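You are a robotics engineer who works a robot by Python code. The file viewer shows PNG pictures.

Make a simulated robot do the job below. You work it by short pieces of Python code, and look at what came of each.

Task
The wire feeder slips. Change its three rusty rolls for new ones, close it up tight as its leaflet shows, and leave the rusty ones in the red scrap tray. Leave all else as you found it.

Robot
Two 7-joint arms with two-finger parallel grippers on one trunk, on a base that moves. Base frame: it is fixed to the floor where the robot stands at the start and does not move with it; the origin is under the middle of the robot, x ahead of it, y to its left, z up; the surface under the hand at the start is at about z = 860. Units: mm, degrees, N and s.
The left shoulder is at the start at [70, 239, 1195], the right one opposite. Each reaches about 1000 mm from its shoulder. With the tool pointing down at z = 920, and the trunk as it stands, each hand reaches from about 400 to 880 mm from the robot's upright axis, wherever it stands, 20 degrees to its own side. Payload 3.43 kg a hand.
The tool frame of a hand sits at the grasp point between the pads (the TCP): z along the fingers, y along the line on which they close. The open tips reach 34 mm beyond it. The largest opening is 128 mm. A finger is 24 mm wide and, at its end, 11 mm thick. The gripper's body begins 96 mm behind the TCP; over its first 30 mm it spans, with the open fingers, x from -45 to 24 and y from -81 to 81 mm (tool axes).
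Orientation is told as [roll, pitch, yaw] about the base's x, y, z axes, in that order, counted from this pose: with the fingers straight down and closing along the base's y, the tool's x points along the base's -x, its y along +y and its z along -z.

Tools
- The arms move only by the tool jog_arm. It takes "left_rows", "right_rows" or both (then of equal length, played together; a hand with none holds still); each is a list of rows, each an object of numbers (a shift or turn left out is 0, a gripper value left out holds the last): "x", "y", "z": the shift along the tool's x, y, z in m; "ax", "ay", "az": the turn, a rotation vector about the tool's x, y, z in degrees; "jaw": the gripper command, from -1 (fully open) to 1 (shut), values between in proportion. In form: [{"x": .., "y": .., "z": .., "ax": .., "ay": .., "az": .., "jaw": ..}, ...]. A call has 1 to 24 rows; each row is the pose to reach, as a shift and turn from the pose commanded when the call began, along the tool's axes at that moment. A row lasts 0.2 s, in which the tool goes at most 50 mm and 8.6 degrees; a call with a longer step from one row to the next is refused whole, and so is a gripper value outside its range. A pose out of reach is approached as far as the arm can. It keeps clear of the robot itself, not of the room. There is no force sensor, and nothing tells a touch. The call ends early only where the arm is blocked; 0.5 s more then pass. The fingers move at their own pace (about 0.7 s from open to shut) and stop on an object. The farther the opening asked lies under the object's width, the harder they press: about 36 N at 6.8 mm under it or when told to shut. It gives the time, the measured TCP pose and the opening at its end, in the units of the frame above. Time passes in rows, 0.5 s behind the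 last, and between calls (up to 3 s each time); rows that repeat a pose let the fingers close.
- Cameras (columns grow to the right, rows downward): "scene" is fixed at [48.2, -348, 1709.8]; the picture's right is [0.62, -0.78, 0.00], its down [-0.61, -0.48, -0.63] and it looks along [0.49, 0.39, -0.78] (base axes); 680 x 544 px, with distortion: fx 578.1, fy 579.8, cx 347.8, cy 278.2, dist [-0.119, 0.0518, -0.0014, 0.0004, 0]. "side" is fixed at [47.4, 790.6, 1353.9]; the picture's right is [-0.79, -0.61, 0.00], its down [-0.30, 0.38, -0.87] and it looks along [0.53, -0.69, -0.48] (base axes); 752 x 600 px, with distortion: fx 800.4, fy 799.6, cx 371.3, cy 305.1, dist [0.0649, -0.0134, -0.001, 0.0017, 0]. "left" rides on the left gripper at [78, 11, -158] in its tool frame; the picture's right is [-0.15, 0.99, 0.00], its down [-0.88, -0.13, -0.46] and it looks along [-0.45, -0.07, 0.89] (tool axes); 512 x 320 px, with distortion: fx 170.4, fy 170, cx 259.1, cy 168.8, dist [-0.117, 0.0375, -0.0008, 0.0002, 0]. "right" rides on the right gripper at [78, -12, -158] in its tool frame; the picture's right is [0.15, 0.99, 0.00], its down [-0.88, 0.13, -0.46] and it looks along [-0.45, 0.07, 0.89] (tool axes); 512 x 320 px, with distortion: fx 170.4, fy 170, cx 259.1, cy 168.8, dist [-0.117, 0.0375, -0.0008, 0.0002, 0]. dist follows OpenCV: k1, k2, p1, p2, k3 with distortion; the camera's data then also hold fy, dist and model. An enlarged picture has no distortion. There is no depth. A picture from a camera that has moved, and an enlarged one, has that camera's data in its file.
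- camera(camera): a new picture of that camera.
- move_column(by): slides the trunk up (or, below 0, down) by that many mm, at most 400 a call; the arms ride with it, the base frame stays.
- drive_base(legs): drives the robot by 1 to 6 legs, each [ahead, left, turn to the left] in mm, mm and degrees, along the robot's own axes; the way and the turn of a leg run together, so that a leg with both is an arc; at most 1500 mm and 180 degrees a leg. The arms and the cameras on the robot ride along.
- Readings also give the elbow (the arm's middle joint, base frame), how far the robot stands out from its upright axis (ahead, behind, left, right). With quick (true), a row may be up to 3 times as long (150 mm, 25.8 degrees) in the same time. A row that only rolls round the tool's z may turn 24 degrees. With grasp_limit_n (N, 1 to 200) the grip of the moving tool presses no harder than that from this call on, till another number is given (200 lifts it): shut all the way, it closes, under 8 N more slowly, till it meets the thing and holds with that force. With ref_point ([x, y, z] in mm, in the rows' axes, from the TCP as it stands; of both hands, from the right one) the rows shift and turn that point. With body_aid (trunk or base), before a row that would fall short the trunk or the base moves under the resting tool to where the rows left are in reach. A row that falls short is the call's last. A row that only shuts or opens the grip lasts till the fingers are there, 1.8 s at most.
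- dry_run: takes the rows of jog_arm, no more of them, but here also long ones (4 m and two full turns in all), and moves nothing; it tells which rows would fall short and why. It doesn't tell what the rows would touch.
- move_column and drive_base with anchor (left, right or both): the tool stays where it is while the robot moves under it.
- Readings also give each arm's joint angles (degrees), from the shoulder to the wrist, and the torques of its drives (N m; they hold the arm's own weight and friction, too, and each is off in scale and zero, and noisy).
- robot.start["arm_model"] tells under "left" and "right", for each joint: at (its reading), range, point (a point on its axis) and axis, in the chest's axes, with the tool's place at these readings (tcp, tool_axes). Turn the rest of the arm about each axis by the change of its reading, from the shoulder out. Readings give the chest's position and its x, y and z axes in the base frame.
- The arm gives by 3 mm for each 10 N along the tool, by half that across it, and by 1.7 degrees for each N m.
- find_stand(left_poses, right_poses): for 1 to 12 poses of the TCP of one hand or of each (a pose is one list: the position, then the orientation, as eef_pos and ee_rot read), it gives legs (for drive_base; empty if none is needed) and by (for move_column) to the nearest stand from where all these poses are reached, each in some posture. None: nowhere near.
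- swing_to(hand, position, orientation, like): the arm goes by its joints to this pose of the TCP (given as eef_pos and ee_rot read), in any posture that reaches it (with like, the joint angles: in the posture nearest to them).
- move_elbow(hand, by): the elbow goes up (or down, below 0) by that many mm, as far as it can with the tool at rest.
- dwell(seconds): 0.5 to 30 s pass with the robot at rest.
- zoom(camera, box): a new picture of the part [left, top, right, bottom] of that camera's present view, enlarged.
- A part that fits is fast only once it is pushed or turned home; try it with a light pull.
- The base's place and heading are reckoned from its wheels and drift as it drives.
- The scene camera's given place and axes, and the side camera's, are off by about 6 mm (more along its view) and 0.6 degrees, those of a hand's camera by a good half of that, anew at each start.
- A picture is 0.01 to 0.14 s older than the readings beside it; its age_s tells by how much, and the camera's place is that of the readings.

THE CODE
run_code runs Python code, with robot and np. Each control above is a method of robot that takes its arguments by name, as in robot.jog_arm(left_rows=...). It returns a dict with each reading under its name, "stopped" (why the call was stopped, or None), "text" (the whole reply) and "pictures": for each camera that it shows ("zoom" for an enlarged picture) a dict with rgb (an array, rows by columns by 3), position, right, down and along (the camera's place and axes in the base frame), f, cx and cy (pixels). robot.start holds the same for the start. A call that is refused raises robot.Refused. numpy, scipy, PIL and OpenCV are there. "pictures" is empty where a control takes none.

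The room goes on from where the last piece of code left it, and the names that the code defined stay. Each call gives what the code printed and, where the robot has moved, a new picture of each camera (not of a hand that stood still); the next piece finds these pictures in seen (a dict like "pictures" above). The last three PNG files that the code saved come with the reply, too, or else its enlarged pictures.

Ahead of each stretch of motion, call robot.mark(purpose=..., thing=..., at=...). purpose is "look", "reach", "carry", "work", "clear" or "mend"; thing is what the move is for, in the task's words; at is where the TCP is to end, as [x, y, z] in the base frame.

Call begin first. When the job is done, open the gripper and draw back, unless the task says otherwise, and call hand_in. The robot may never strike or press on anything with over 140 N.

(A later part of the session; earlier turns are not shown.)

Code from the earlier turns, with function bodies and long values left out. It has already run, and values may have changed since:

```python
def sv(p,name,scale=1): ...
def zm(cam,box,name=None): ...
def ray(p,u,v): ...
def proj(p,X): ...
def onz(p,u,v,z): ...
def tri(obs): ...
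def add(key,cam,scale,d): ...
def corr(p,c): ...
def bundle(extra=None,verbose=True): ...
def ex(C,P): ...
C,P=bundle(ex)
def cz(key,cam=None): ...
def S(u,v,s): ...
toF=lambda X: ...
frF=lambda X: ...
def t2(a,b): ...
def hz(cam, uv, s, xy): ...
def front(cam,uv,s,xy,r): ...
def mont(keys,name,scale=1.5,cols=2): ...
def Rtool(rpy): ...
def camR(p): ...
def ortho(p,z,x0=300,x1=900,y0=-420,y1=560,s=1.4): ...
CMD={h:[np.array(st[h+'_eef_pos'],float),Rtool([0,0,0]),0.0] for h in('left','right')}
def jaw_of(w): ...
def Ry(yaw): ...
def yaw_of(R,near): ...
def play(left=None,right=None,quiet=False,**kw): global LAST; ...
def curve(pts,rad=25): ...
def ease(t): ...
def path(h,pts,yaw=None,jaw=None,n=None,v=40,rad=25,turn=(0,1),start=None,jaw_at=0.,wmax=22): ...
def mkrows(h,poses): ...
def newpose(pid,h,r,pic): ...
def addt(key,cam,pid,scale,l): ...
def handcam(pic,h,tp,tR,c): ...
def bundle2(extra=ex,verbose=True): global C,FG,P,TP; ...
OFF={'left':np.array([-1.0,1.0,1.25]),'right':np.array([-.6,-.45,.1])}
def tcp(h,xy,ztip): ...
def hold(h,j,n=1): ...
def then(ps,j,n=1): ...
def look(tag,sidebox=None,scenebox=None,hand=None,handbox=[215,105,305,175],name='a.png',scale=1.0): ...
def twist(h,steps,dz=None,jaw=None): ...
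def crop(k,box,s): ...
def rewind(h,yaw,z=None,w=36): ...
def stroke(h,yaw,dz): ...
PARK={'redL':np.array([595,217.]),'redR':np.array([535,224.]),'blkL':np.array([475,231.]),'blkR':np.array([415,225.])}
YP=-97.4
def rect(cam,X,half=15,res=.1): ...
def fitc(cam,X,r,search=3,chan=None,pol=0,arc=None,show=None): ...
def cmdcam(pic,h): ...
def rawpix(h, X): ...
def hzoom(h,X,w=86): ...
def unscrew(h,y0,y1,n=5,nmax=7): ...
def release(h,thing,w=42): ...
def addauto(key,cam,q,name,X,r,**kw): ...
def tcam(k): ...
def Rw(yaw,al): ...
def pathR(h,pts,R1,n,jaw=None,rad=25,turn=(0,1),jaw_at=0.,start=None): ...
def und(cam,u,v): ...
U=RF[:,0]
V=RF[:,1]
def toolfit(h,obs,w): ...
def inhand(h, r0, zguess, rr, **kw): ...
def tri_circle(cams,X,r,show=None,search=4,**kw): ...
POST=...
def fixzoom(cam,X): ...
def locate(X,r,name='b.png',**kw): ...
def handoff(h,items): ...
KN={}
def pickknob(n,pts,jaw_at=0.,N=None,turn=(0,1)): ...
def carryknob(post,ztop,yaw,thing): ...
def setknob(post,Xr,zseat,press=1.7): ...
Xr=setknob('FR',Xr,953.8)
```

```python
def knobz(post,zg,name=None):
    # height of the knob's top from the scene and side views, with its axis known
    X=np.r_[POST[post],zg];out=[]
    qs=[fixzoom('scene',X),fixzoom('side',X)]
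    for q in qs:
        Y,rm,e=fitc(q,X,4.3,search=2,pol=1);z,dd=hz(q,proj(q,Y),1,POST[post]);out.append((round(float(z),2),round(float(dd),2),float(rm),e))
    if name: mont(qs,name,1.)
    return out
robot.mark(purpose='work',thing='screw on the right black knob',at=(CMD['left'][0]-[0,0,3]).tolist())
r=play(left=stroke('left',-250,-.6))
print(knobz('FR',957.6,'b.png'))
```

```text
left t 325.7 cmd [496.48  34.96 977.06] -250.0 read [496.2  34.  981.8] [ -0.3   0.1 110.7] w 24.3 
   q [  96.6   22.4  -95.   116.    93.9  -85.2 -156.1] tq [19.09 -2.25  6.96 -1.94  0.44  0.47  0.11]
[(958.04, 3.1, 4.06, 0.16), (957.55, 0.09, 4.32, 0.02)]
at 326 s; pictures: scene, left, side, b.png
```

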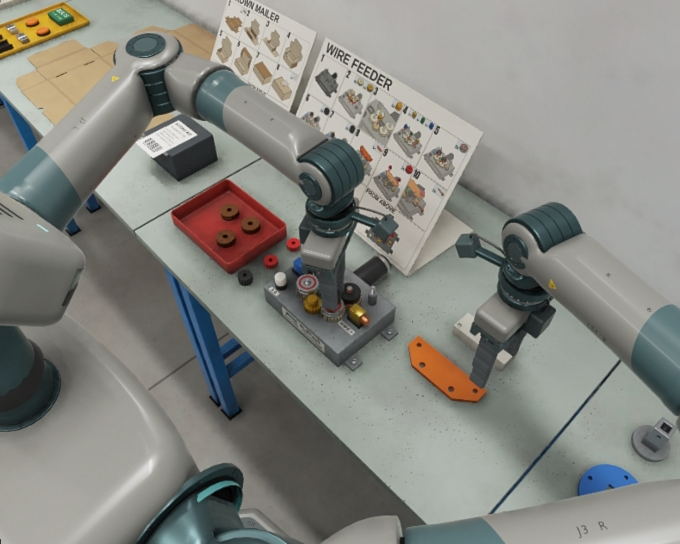

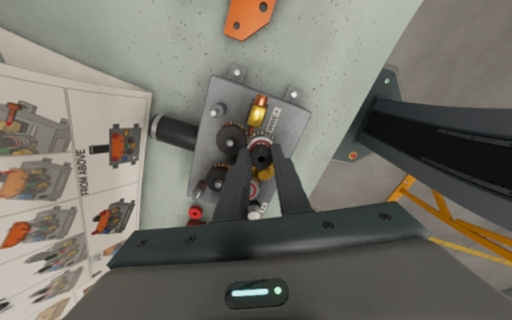

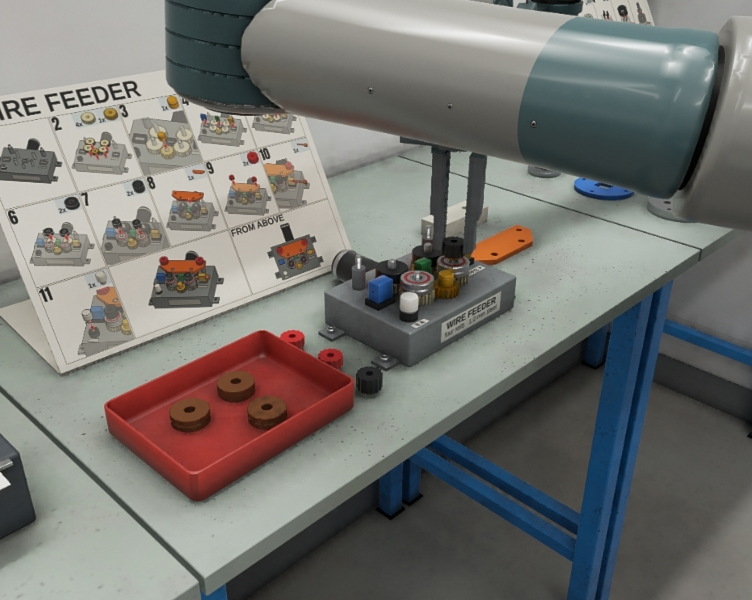

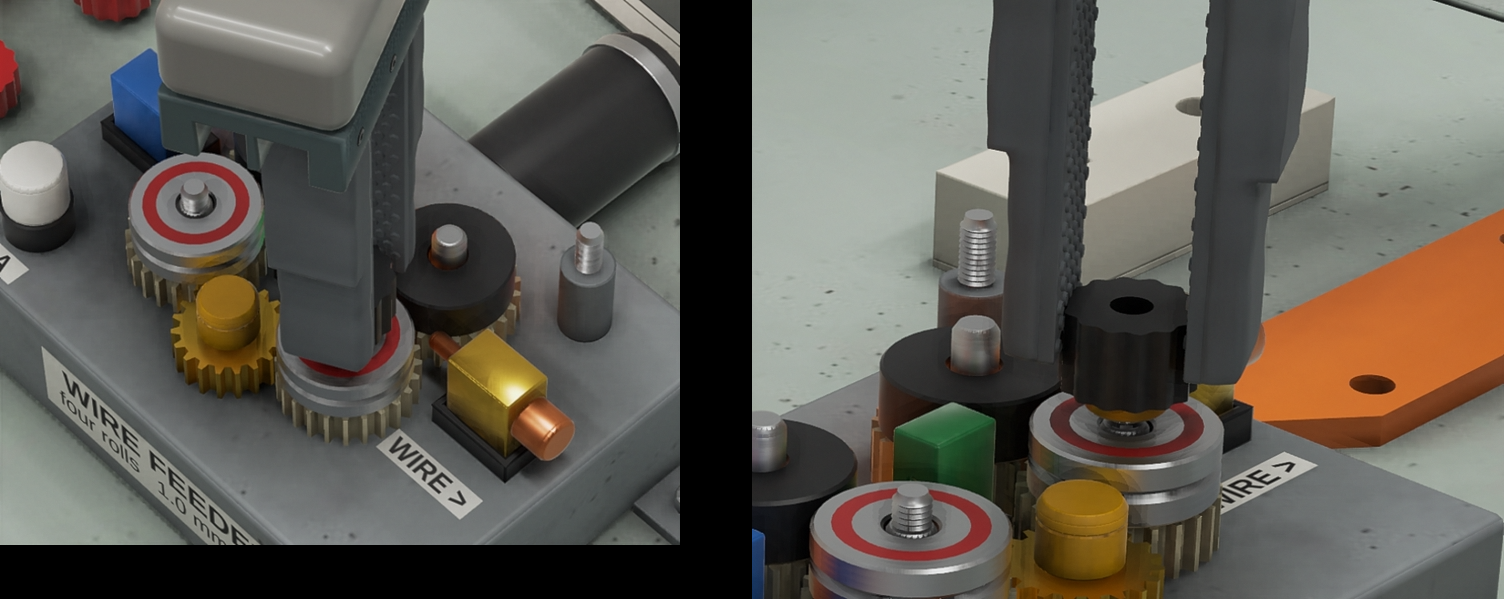

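```python
def rewind2(h,yaw,xy=None,w=36):
    ps=rewind(h,yaw,w=w)
    if xy is not None:
        p=np.r_[xy,CMD[h][0][2]];y0=CMD[h][2];s=np.sign(yaw-y0);n=int(np.ceil((abs(yaw-y0)-8)/23.8))
        ps=[ps[0],(p,Ry(y0+8*s),None)]+[(p,Ry(y0+8*s+(yaw-y0-8*s)*(i+1)/n),None) for i in range(n)]+[(p,Ry(yaw),None),(p,Ry(yaw),1)]
    return ps
for k in range(3):
    r=play(left=rewind2('left',72,xy=[496.9,35.7] if k==0 else None),quiet=True)
    r=play(left=stroke('left',-250,-1.0))
    print(knobz('FR',956.45-1.12*k,'b.png')[1])
```

```text
left t 333.9 cmd [496.9   35.7  976.06] -250.0 read [497.2  34.8 979.3] [  0.1   0.1 110.1] w 24.5 
   q [  96.3   22.5  -95.5  115.9   93.7  -84.5 -156.9] tq [21.61 -0.49  7.39 -1.58  0.72 -0.28  0.1 ]
(956.48, 0.13, 4.32, 0.02)
left t 341.9 cmd [496.9   35.7  975.06] -250.0 read [495.2  35.1 978. ] [  0.1   0.2 109.9] w 25.3 
   q [  96.7   22.5  -95.7  116.    93.9  -84.3 -157. ] tq [20.9  -0.49  8.43 -1.65  0.78  0.1   0.14]
(955.31, 0.12, 4.32, 0.02)
left t 350.5 cmd [496.9   35.7  974.06] -250.0 read [495.8  35.3 976.4] [  0.1   0.1 110. ] w 26.1 
   q [  96.4   22.6  -95.2  115.9   94.   -84.8 -157.2] tq [21.15  0.3   7.66 -2.39  0.23 -0.56  0.12]
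(954.2, 0.13, 4.32, 0.02)
at 350 s; pictures: scene, left, side, b.png
```

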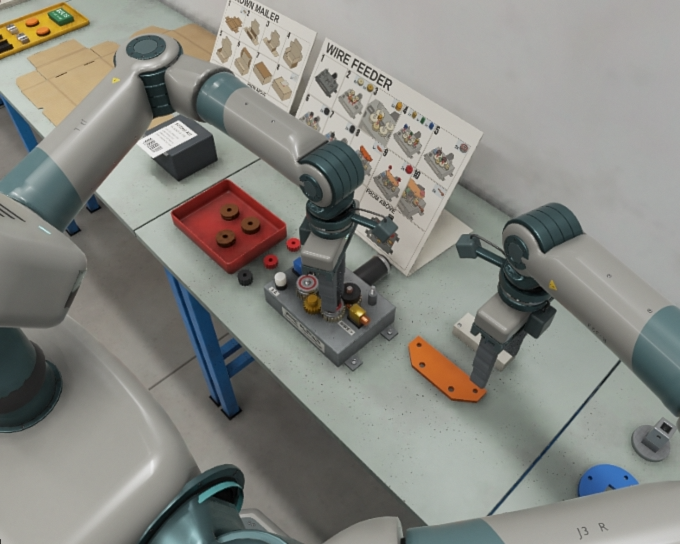

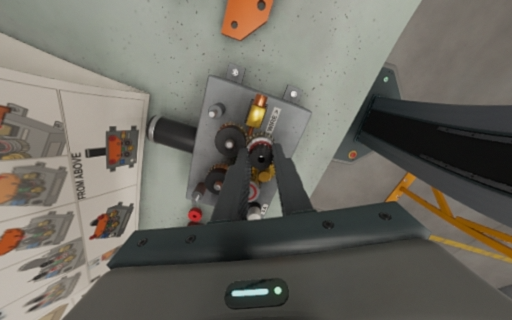

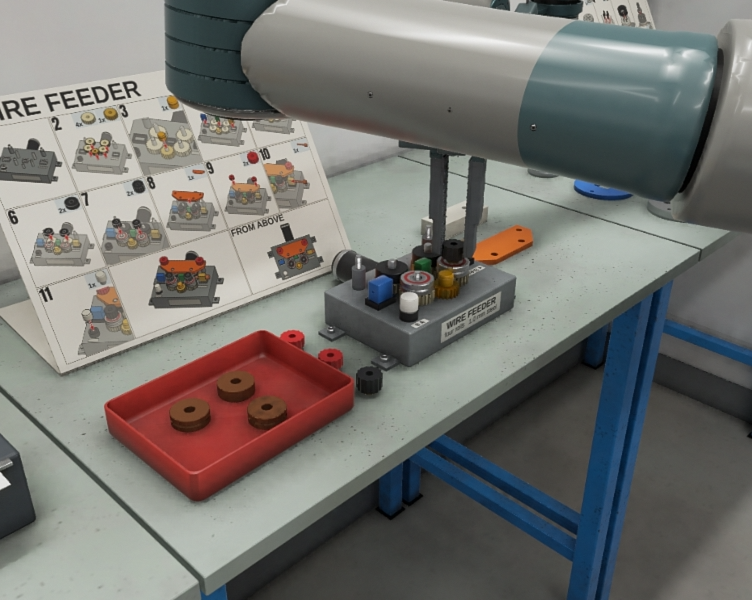

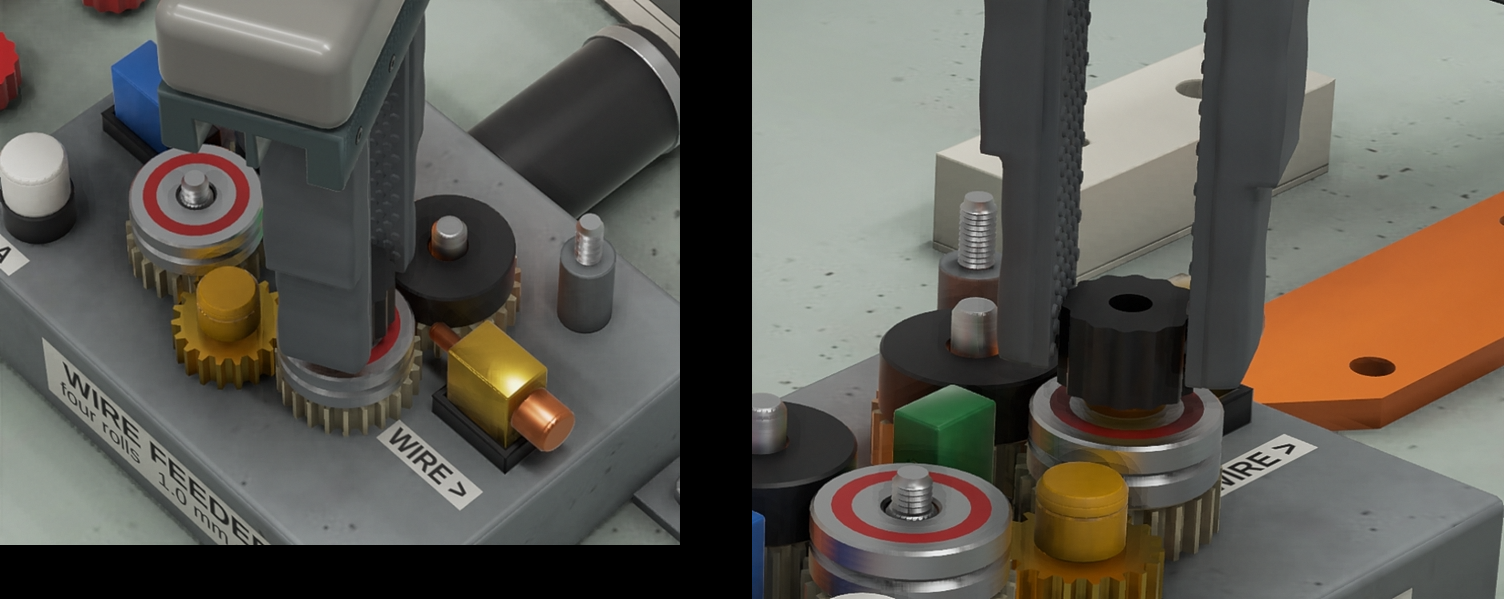

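```python
REF={}
for n,post in(('blkL','FL'),('blkR','FR'),('redL','BL'),('redR','BR')):
    q=cz('side0');Y,rm,e=fitc(q,np.r_[POST[post],P[n][2]],4.3,search=1.5,pol=1);REF[post]=hz(q,proj(q,Y),1,POST[post])[0]
print(REF)
r=play(left=rewind2('left',72),quiet=True);print(r['left_joint torques'][6],r['left_ee_rot'][2],r['left_grip_width'])
def tstep(steps):
    r=play(left=twist('left',steps),quiet=True);y=CMD['left'][2]
    lag=(r['left_ee_rot'][2]-y+180)%360-180
    print('yaw',round(y,1),'lag',round(lag,2),'tq7',r['left_joint torques'][6],'w',r['left_grip_width']);return r['left_joint torques'][6],lag
tq,lag=tstep([-20]*5)
for i in range(6):
    if tq<-.35 or lag>1.2: break
    tq,lag=tstep([-7.5,-7.5])
print(knobz('FR',953.8,'b.png')[1])
```

```text
{'FL': np.float64(953.493387451966), 'FR': np.float64(953.6985849305722), 'BL': np.float64(957.1676382280302), 'BR': np.float64(957.1966366613185)}
0.06 72.1 26.1
yaw -28.0 lag 0.3 tq7 0.13 w 26.1
yaw -43.0 lag 0.0 tq7 0.13 w 26.1
yaw -58.0 lag 0.0 tq7 0.12 w 26.1
yaw -73.0 lag 0.1 tq7 0.08 w 26.1
yaw -88.0 lag 0.2 tq7 -0.02 w 26.1
yaw -103.0 lag 0.8 tq7 -0.2 w 26.1
yaw -118.0 lag 0.2 tq7 0.04 w 25.4
(953.89, 2.27, 4.37, 0.27)
at 362 s; pictures: scene, left, side, b.png
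```

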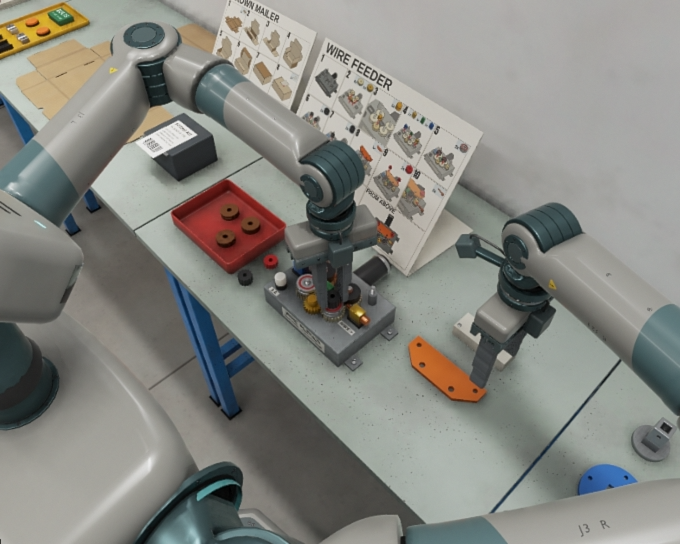

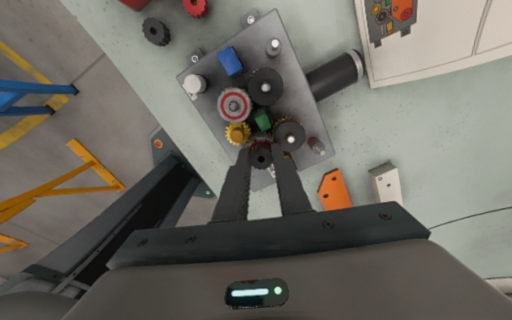

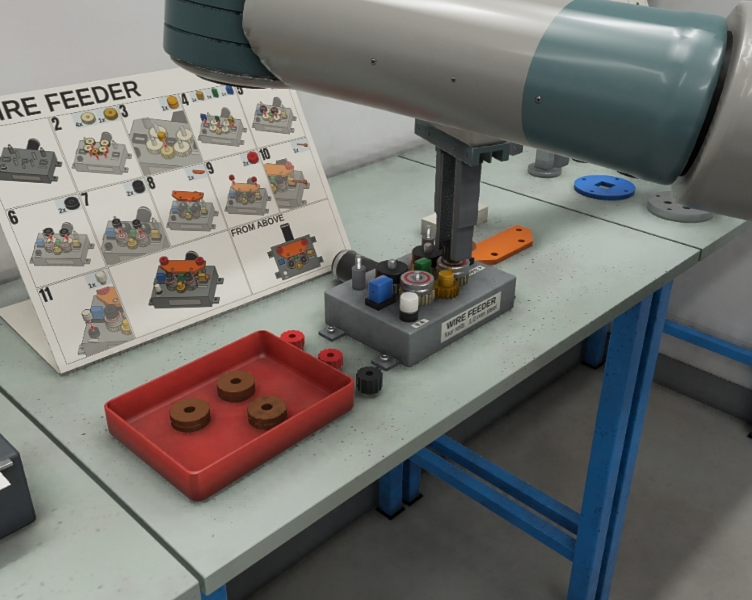

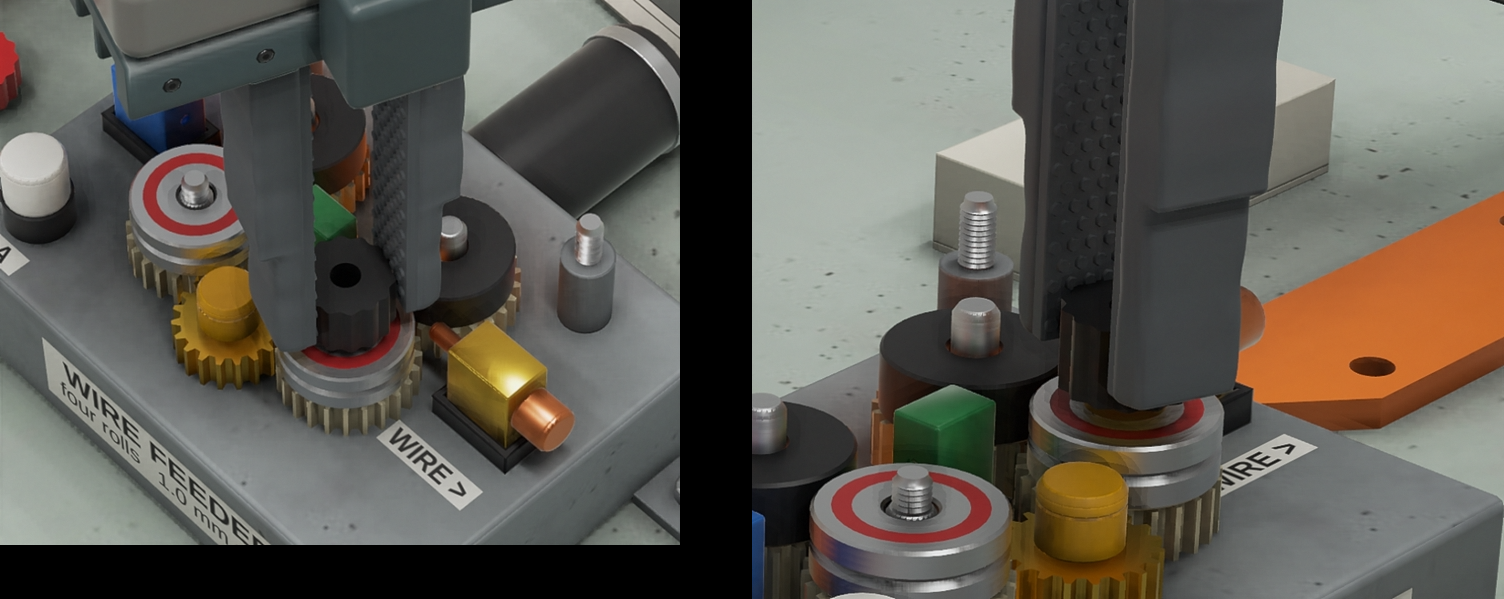

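```python
def flutes(post,z):
    X=np.r_[POST[post],z];a=rect(fixzoom('scene',X),X,18,.1)
    Xc=np.r_[CMD['left'][0][:2],z-OFF['left'][2]];b=rect(hzoom('left',Xc),Xc,18,.1)
    f=lambda im:{'rgb':np.clip((im/255.)**.55*300,0,255).astype(np.uint8)}
    return f(a),f(b)
F=[flutes('FR',953.7)]
tq,lag=tstep([-6.5,-6.5]);F.append(flutes('FR',953.7))
mont([f[0] for f in F]+[f[1] for f in F],'a.png',1.3,2)
print(knobz('FR',953.8))
```

```text
yaw -131.0 lag 1.2 tq7 -0.4 w 24.3
[(953.51, 0.18, 4.32, 0.02), (953.81, 1.85, 4.25, 0.14)]
at 363 s; pictures: scene, left, side, a.png
```

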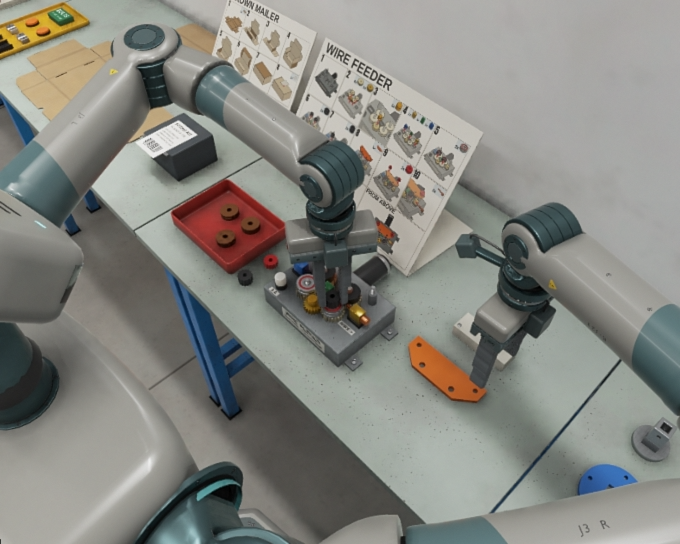

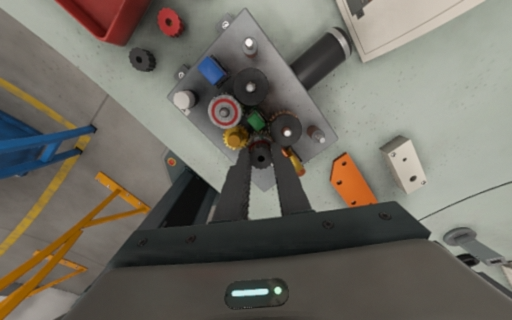

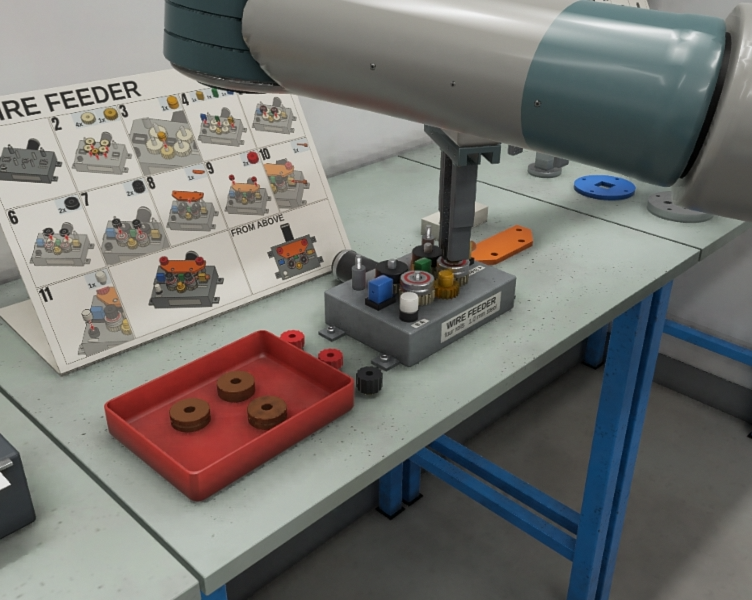

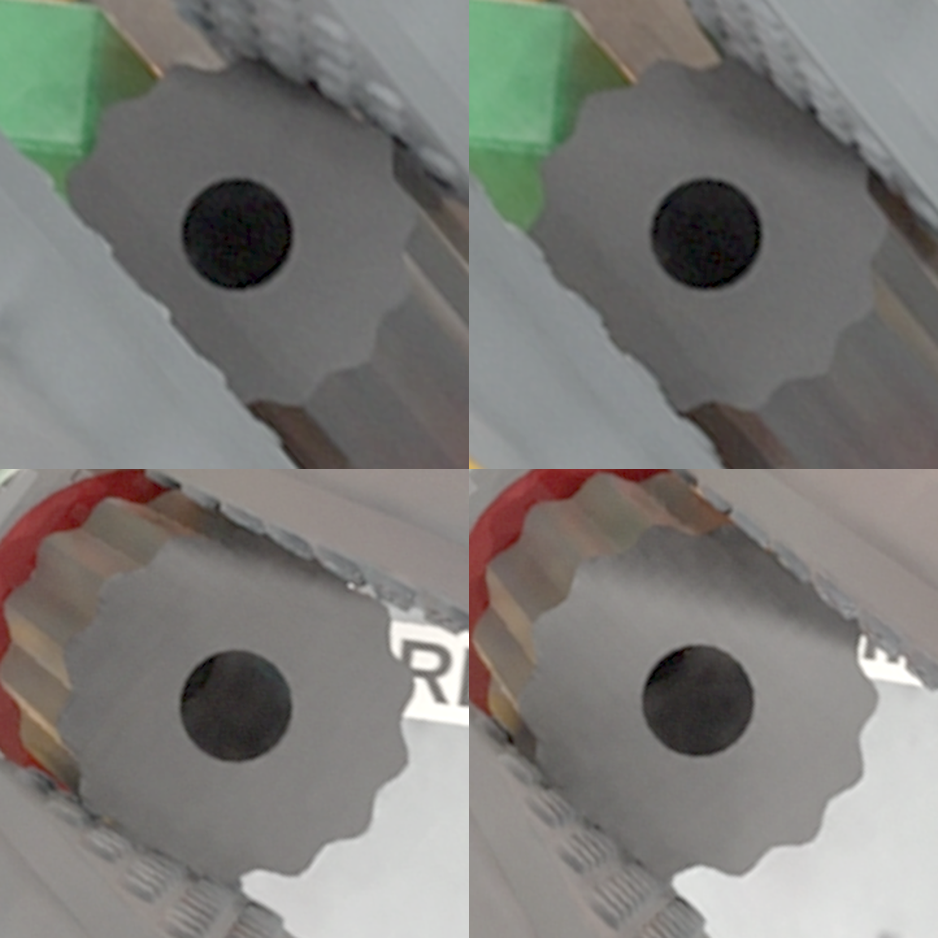

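```python
REFS={}
for n,post in(('blkL','FL'),('blkR','FR'),('redL','BL')):
    q=cz('scene0');Y,rm,e=fitc(q,np.r_[POST[post],P[n][2]],4.3,search=1.5,pol=1);REFS[post]=hz(q,proj(q,Y),1,POST[post])
print(REFS)
print([knobz('FR',953.7)[0] for i in range(3)])
```

```text
{'FL': (np.float64(953.5077693511683), np.float64(0.28771338613985586)), 'FR': (np.float64(953.6508155876272), np.float64(0.11983577038287678)), 'BL': (np.float64(957.2685834922538), np.float64(0.12566479879903242))}
[(953.51, 0.17, 4.32, 0.02), (953.51, 0.17, 4.32, 0.02), (953.51, 0.17, 4.32, 0.02)]
at 363 s; pictures: 384_zoom.png, 385_zoom.png, 386_zoom.png
```

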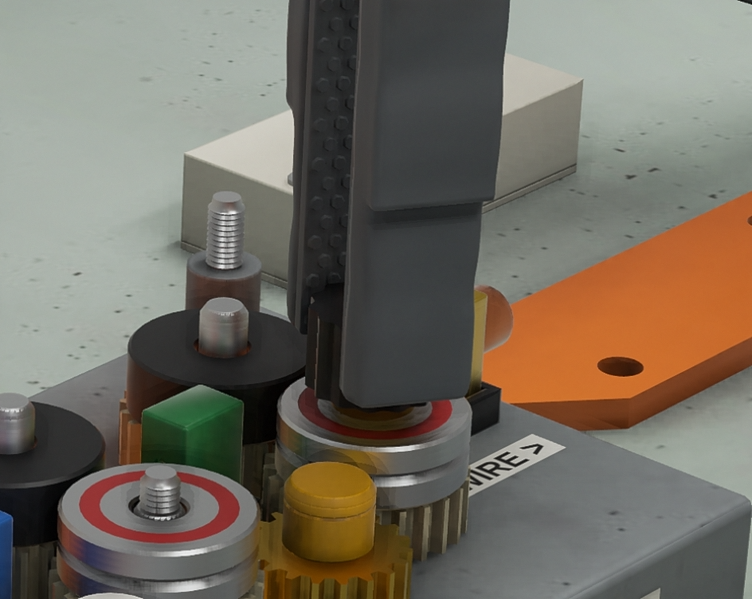

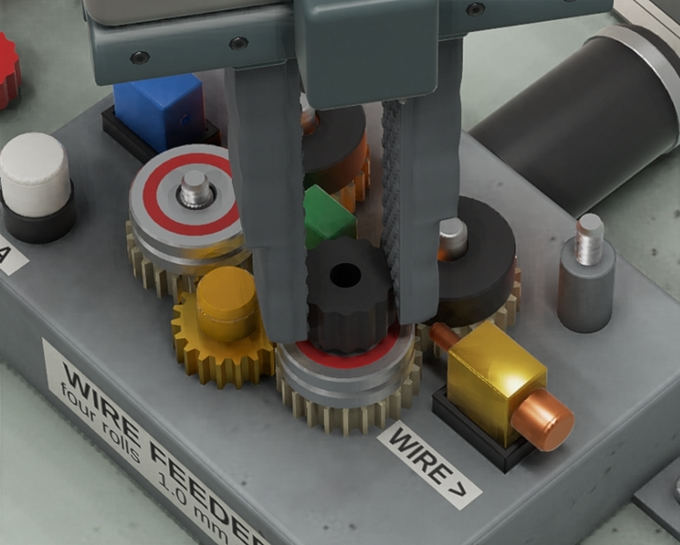

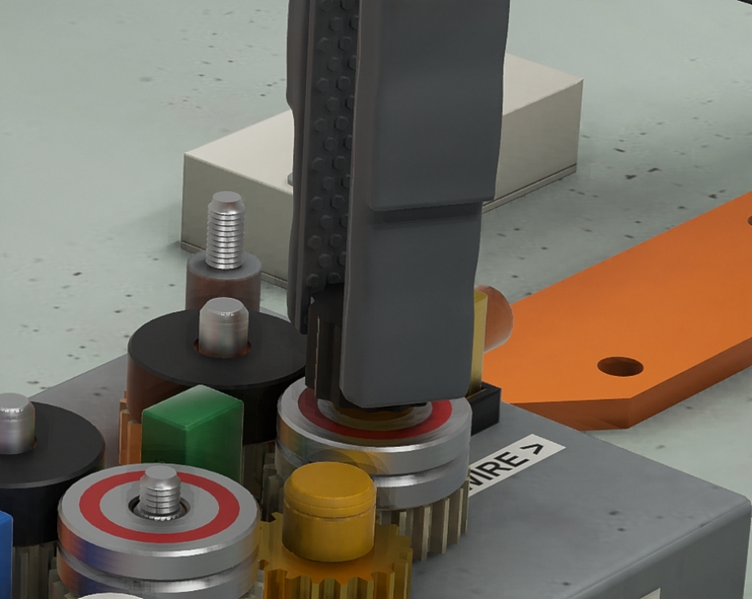

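```python
release('left','right black knob');c=CMD['left'][0]
inh=pickknob('blkL',[(c[0],c[1],1012),(None,None,1012)],N=14,turn=(.15,.8))
Xr=carryknob('FL',963.0,76,'black knob, to the front left stud')
```

```text
left t 367.8 cmd [474.4  230.84 920.9 ] -97.4 read [472.6 230.8 922.9] [ -0.1   0.2 -97.7] w 42.3 
   q [  96.3   49.8 -105.3  128.3   86.5  -79.5  -19.2] tq [17.04 -0.91  7.16 -0.82  0.11 -0.01  0.13]
[474.4  230.84 879.6 ] [474.54 231.14 879.6 ] 4.31 0.07
left t 369.9 cmd [474.54 231.14 902.9 ] -97.4 read [474.2 231.9 906. ] [ -0.2   0.1 -97.7] w 26.2 
   q [  94.4   49.6 -106.   127.7   84.3  -78.5  -19.3] tq [17.13 -1.4   7.11 -1.13  0.05 -0.03  0.2 ]
in hand [-0.29 -0.12 23.3 ] 4.07 0.08
left t 375.3 cmd [505.72  99.27 984.3 ] 76.0 read [505.2  99.6 987.6] [-0.1  0.  76. ] w 26.2 
   q [ 104.8   30.  -105.1  118.9   97.4  -77.3  162.3] tq [20.35 -0.6   7.67 -2.44  0.05  0.06  0.11]
   [504.84 100.18 963.  ] 4.32 0.02
   [505.69  98.11 963.  ] 4.22 0.06
[504.47  99.74 963.86] [0.1 0.1] to go [-0.25  0.13]
at 375 s; pictures: scene, left, side, b.png
```

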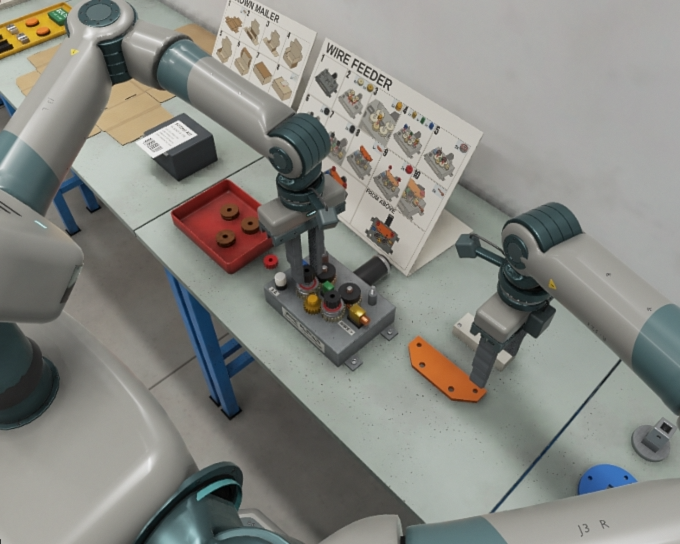

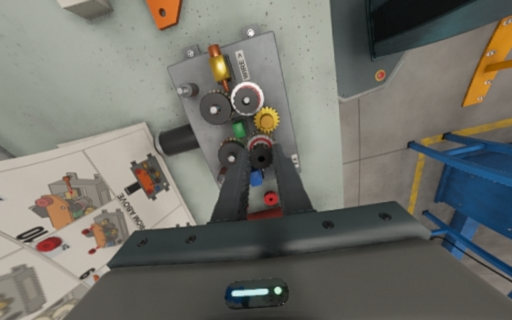

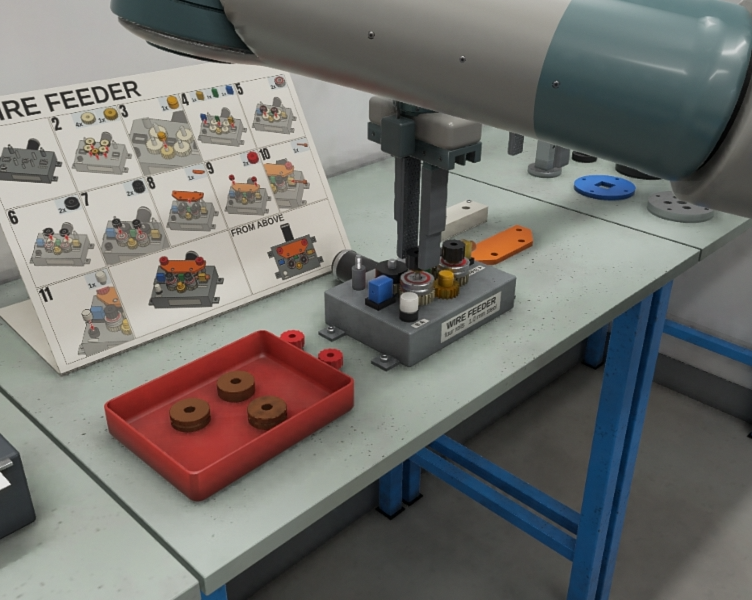

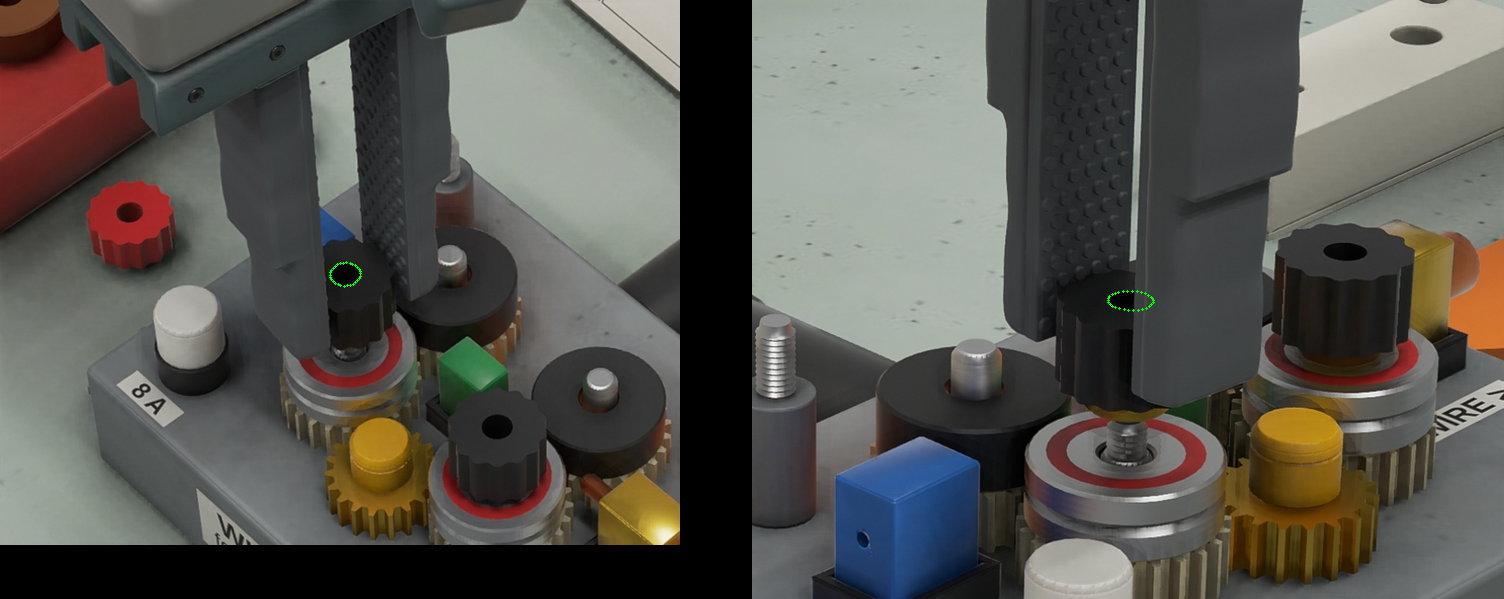

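```python
def screwon(post,y1,y0,zref,thing,xy=None):
    robot.mark(purpose='work',thing=thing,at=(CMD['left'][0]-[0,0,3.6]).tolist())
    for k in range(4):
        if k: r=play(left=rewind2('left',y1,xy=xy if k==1 else None),quiet=True)
        r=play(left=stroke('left',y0,-1.0 if k else -.6),quiet=True)
        ze=zref+5-1.12*(k+1);m=knobz(post,ze,'b.png');best=min(m,key=lambda a:a[1]+5*a[3])
        print(k,'expected',round(ze,2),m,'tq',r['left_joint torques'][0],r['left_joint torques'][6],'w',r['left_grip_width'],'q7',r['left_joint angles'][6])
        assert abs(best[0]-ze)<.6
Xr=setknob('FL',Xr,953.6)
assert np.linalg.norm(Xr[:2]-POST['FL'])<.6 and Xr[2]<959.3
screwon('FL',76,-246,953.5,'screw on the left black knob')
```

```text
left t 376.5 cmd [505.48  99.4  977.44] 76.0 read [503.6  99.8 982.8] [ 0.  -0.1 76. ] w 26.2 
   q [ 104.2   29.9 -105.3  118.9   96.8  -77.1  162.4] tq [18.72 -2.18  6.87 -3.23 -0.18  0.58  0.1 ]
   [503.8   99.79 958.9 ] 4.31 0.02
   [503.6  100.54 958.9 ] 4.37 0.05
[503.98  99.97 958.58] [0. 0.] off [ 0.24 -0.1 ] above seat 4.982407964430649
0 expected 957.38 [(957.33, 1.61, 4.25, 0.28), (957.4, 0.08, 4.31, 0.02)] tq 20.27 0.17 w 26.2 q7 -158.4
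1 expected 956.26 [(954.57, 1.44, 4.35, 0.2), (956.29, 0.03, 4.3, 0.02)] tq 21.28 0.13 w 25.5 q7 -158.9
2 expected 955.14 [(953.57, 2.04, 4.29, 0.23), (955.15, 0.05, 4.31, 0.02)] tq 21.13 0.15 w 24.5 q7 -158.8
3 expected 954.02 [(952.96, 2.0, 4.22, 0.27), (954.0, 0.05, 4.32, 0.02)] tq 20.56 0.11 w 24.6 q7 -158.5
at 404 s; pictures: scene, left, side, b.png
```

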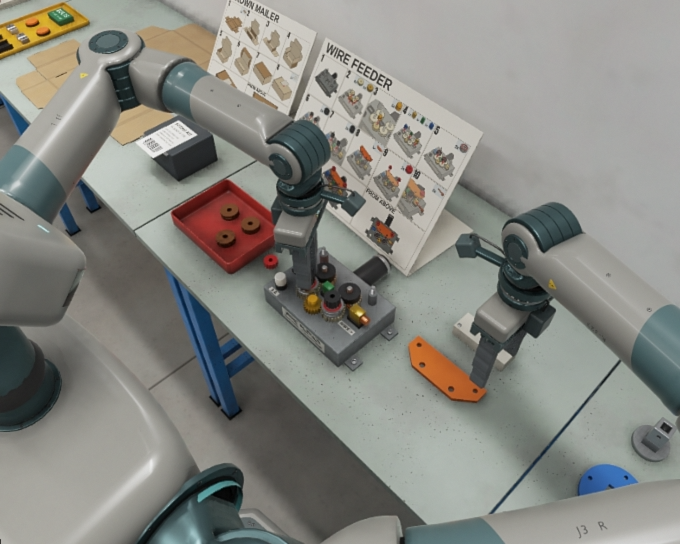

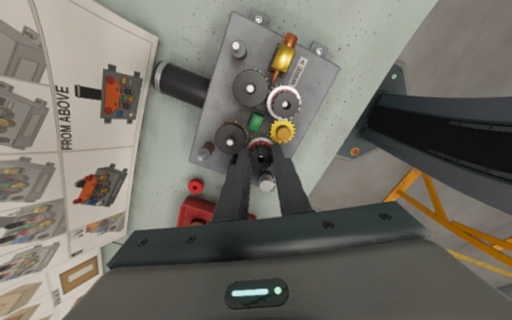

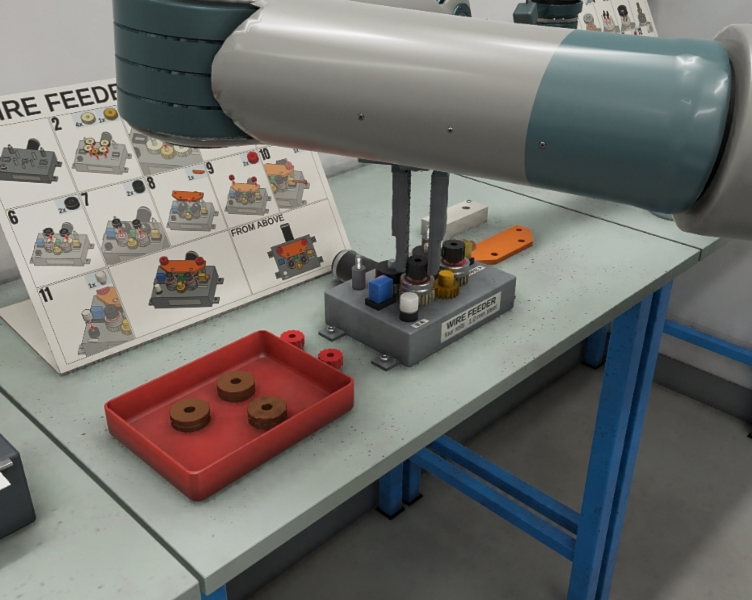

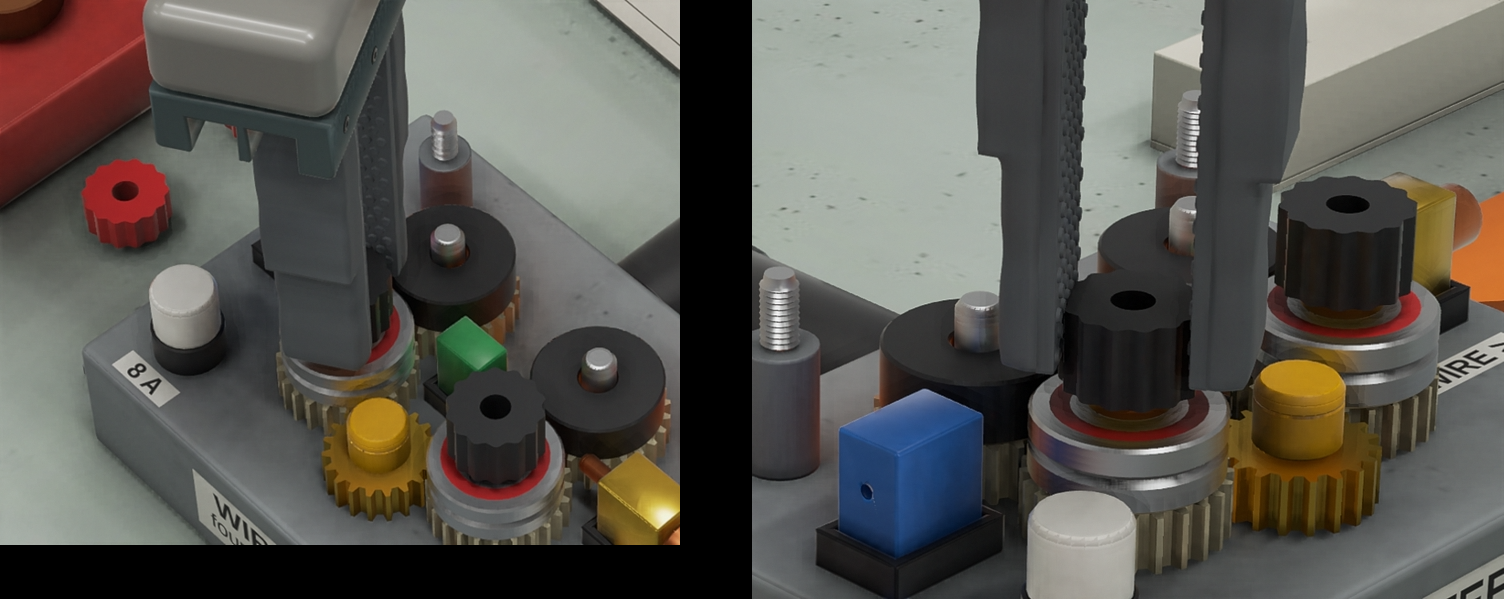

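```python
def tighten(post,y1,zref):
    r=play(left=rewind2('left',y1),quiet=True)
    tq,lag=tstep([-23]*6+[-14,-10,-8,-8])
    tot=178
    while tot<215 and tq>-.27:
        tq,lag=tstep([-6,-6]);tot+=12
    print('total',tot,knobz(post,zref,'b.png'),'ref',zref)
tighten('FL',76,953.5)
```

```text
yaw -102.0 lag 0.4 tq7 -0.19 w 24.5
yaw -114.0 lag 0.9 tq7 -0.36 w 24.2
total 190 [(953.49, 0.26, 4.32, 0.02), (953.51, 0.07, 4.31, 0.18)] ref 953.5
at 412 s; pictures: scene, left, side, b.png
```

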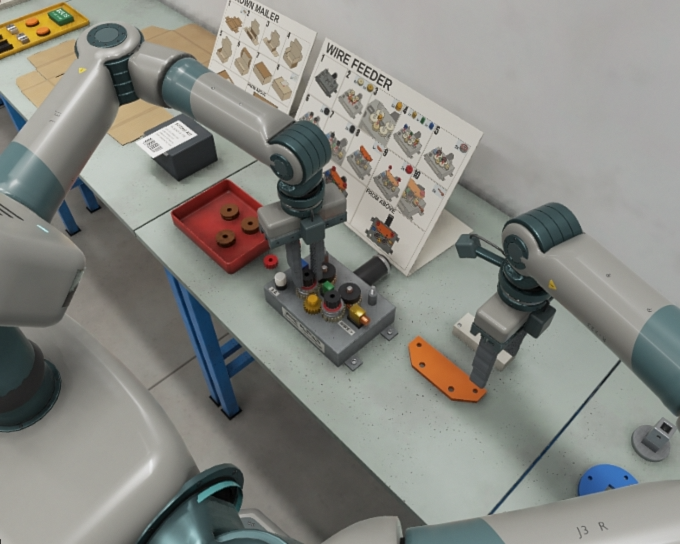

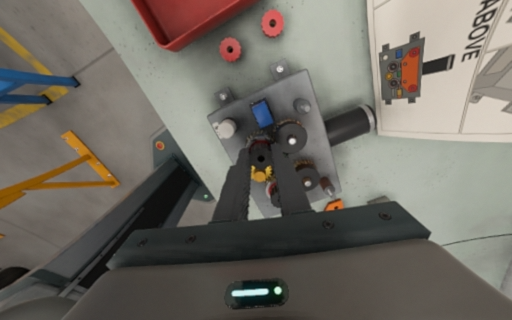

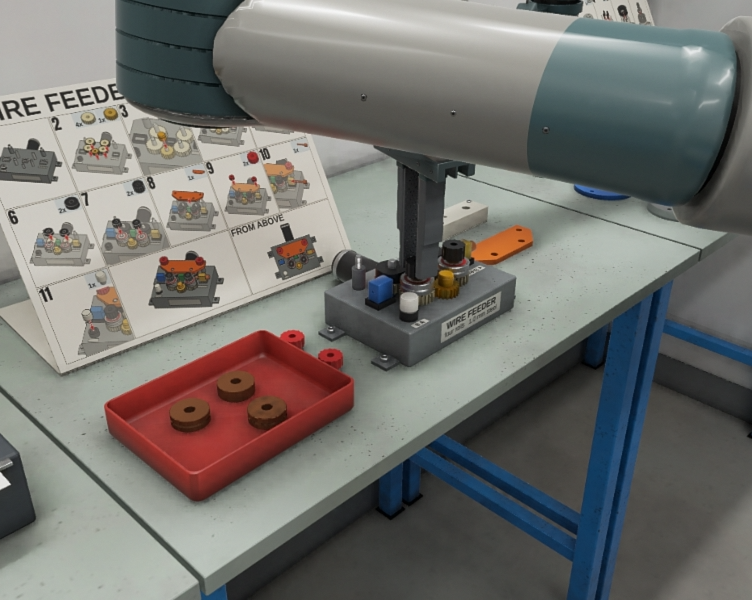

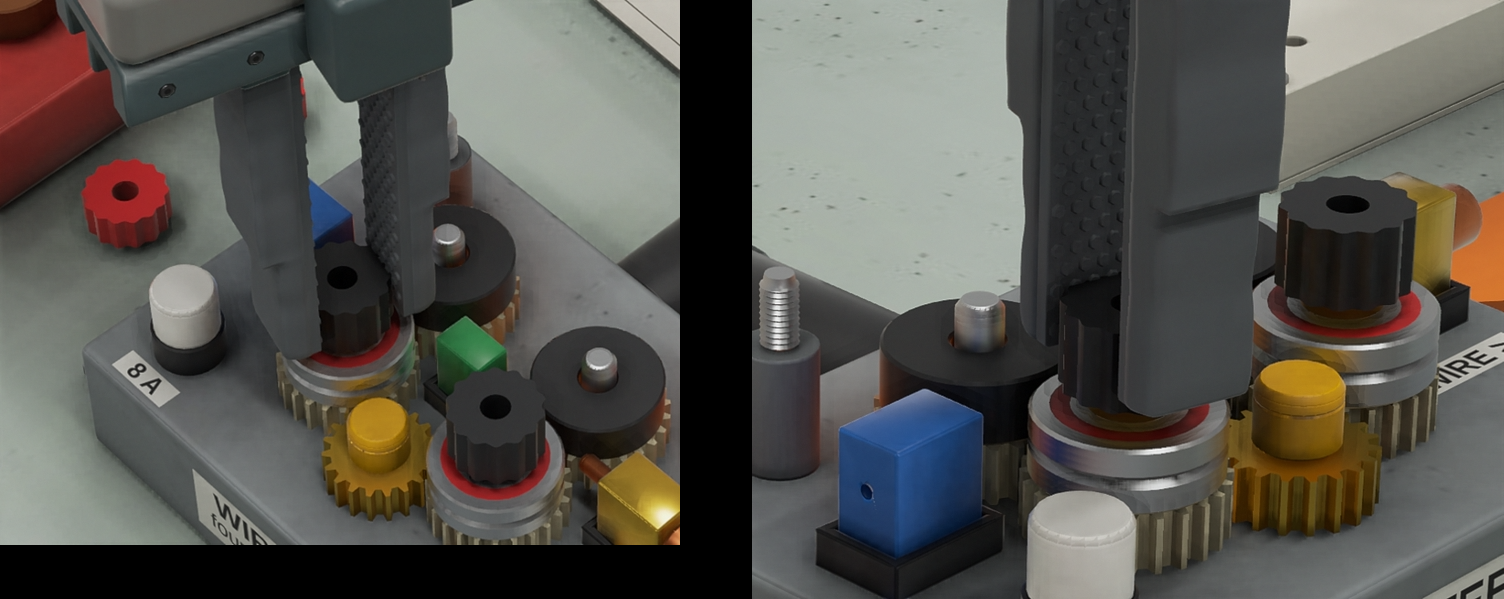

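```python
release('left','left black knob');c=CMD['left'][0];wl=np.array([515,315,1085.])
robot.mark(purpose='clear',thing='left black knob',at=wl.tolist())
r=play(left=path('left',[[c[0],c[1],1030],wl],yaw=YP,n=12,rad=35,turn=(.3,1)))
# bridge on the table, from the right hand camera where it waits
BH={'RL':(40,32,5.45),'RR':(40,-32,5.45),'BL':(66.2,62,4.5),'BR':(66.2,-62,4.5)}
def bridge_fit(getcam,Xc,names=('RL','RR','BL','BR'),search=3,show=None):
    A=[];Bq=[]
    for n in names:
        u,v,rr=BH[n];X=Xc+(u-54)*U+v*V;Y,rm,e=fitc(getcam(X),X,rr,search=search,show=show);print('  ',n,Y,rm,e)
        if e<.08: A.append([u-54,v]);Bq.append(Y[:2])
    A=np.array(A,float);Bq=np.array(Bq);a=A-A.mean(0);b=Bq-Bq.mean(0)
    th=np.arctan2((a[:,0]*b[:,1]-a[:,1]*b[:,0]).sum(),(a*b).sum());s=np.sqrt((b*b).sum()/(a*a).sum())
    Rm=np.array([[np.cos(th),-np.sin(th)],[np.sin(th),np.cos(th)]])
    return Bq.mean(0)-s*Rm@A.mean(0),np.degrees(th),s
Xb=np.array([538.5,-166.2,868.3])
print(bridge_fit(lambda X:fixzoom('scene',X),Xb))
print(bridge_fit(lambda X:hzoom('right',X),Xb-OFF['right']))
```

```text
left t 415.6 cmd [ 515.  315. 1085.] -97.4 read [ 514.3  315.4 1086.8] [ -0.3   0.  -97.3] w 42.5 
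   q [109.7  57.9 -95.3 116.6 104.5 -95.5 -38.4] tq [16.73 -5.87  7.51 -3.61 -0.02 -0.1   0.2 ]
   RL [ 528.93 -131.09  868.3 ] 5.4 0.02
   RR [ 520.5  -194.44  868.3 ] 5.4 0.02
   BL [ 558.54 -104.69  868.3 ] 4.5 0.02
   BR [ 542.5  -227.45  868.3 ] 4.51 0.02
(array([ 538.51, -164.53]), np.float64(-7.4592522929588885), np.float64(0.9981034353141117))
   RL [ 531.55 -129.31  867.4 ] 5.44 0.02
   RR [ 523.15 -192.95  867.4 ] 5.42 0.02
   BL [ 561.28 -102.82  867.4 ] 4.54 0.02
   BR [ 545.15 -226.09  867.4 ] 4.52 0.02
(array([ 541.18, -162.91]), np.float64(-7.459135424308131), np.float64(1.0021974657571224))
at 416 s; pictures: scene, left, side, 428_zoom.png, 429_zoom.png, 430_zoom.png
```

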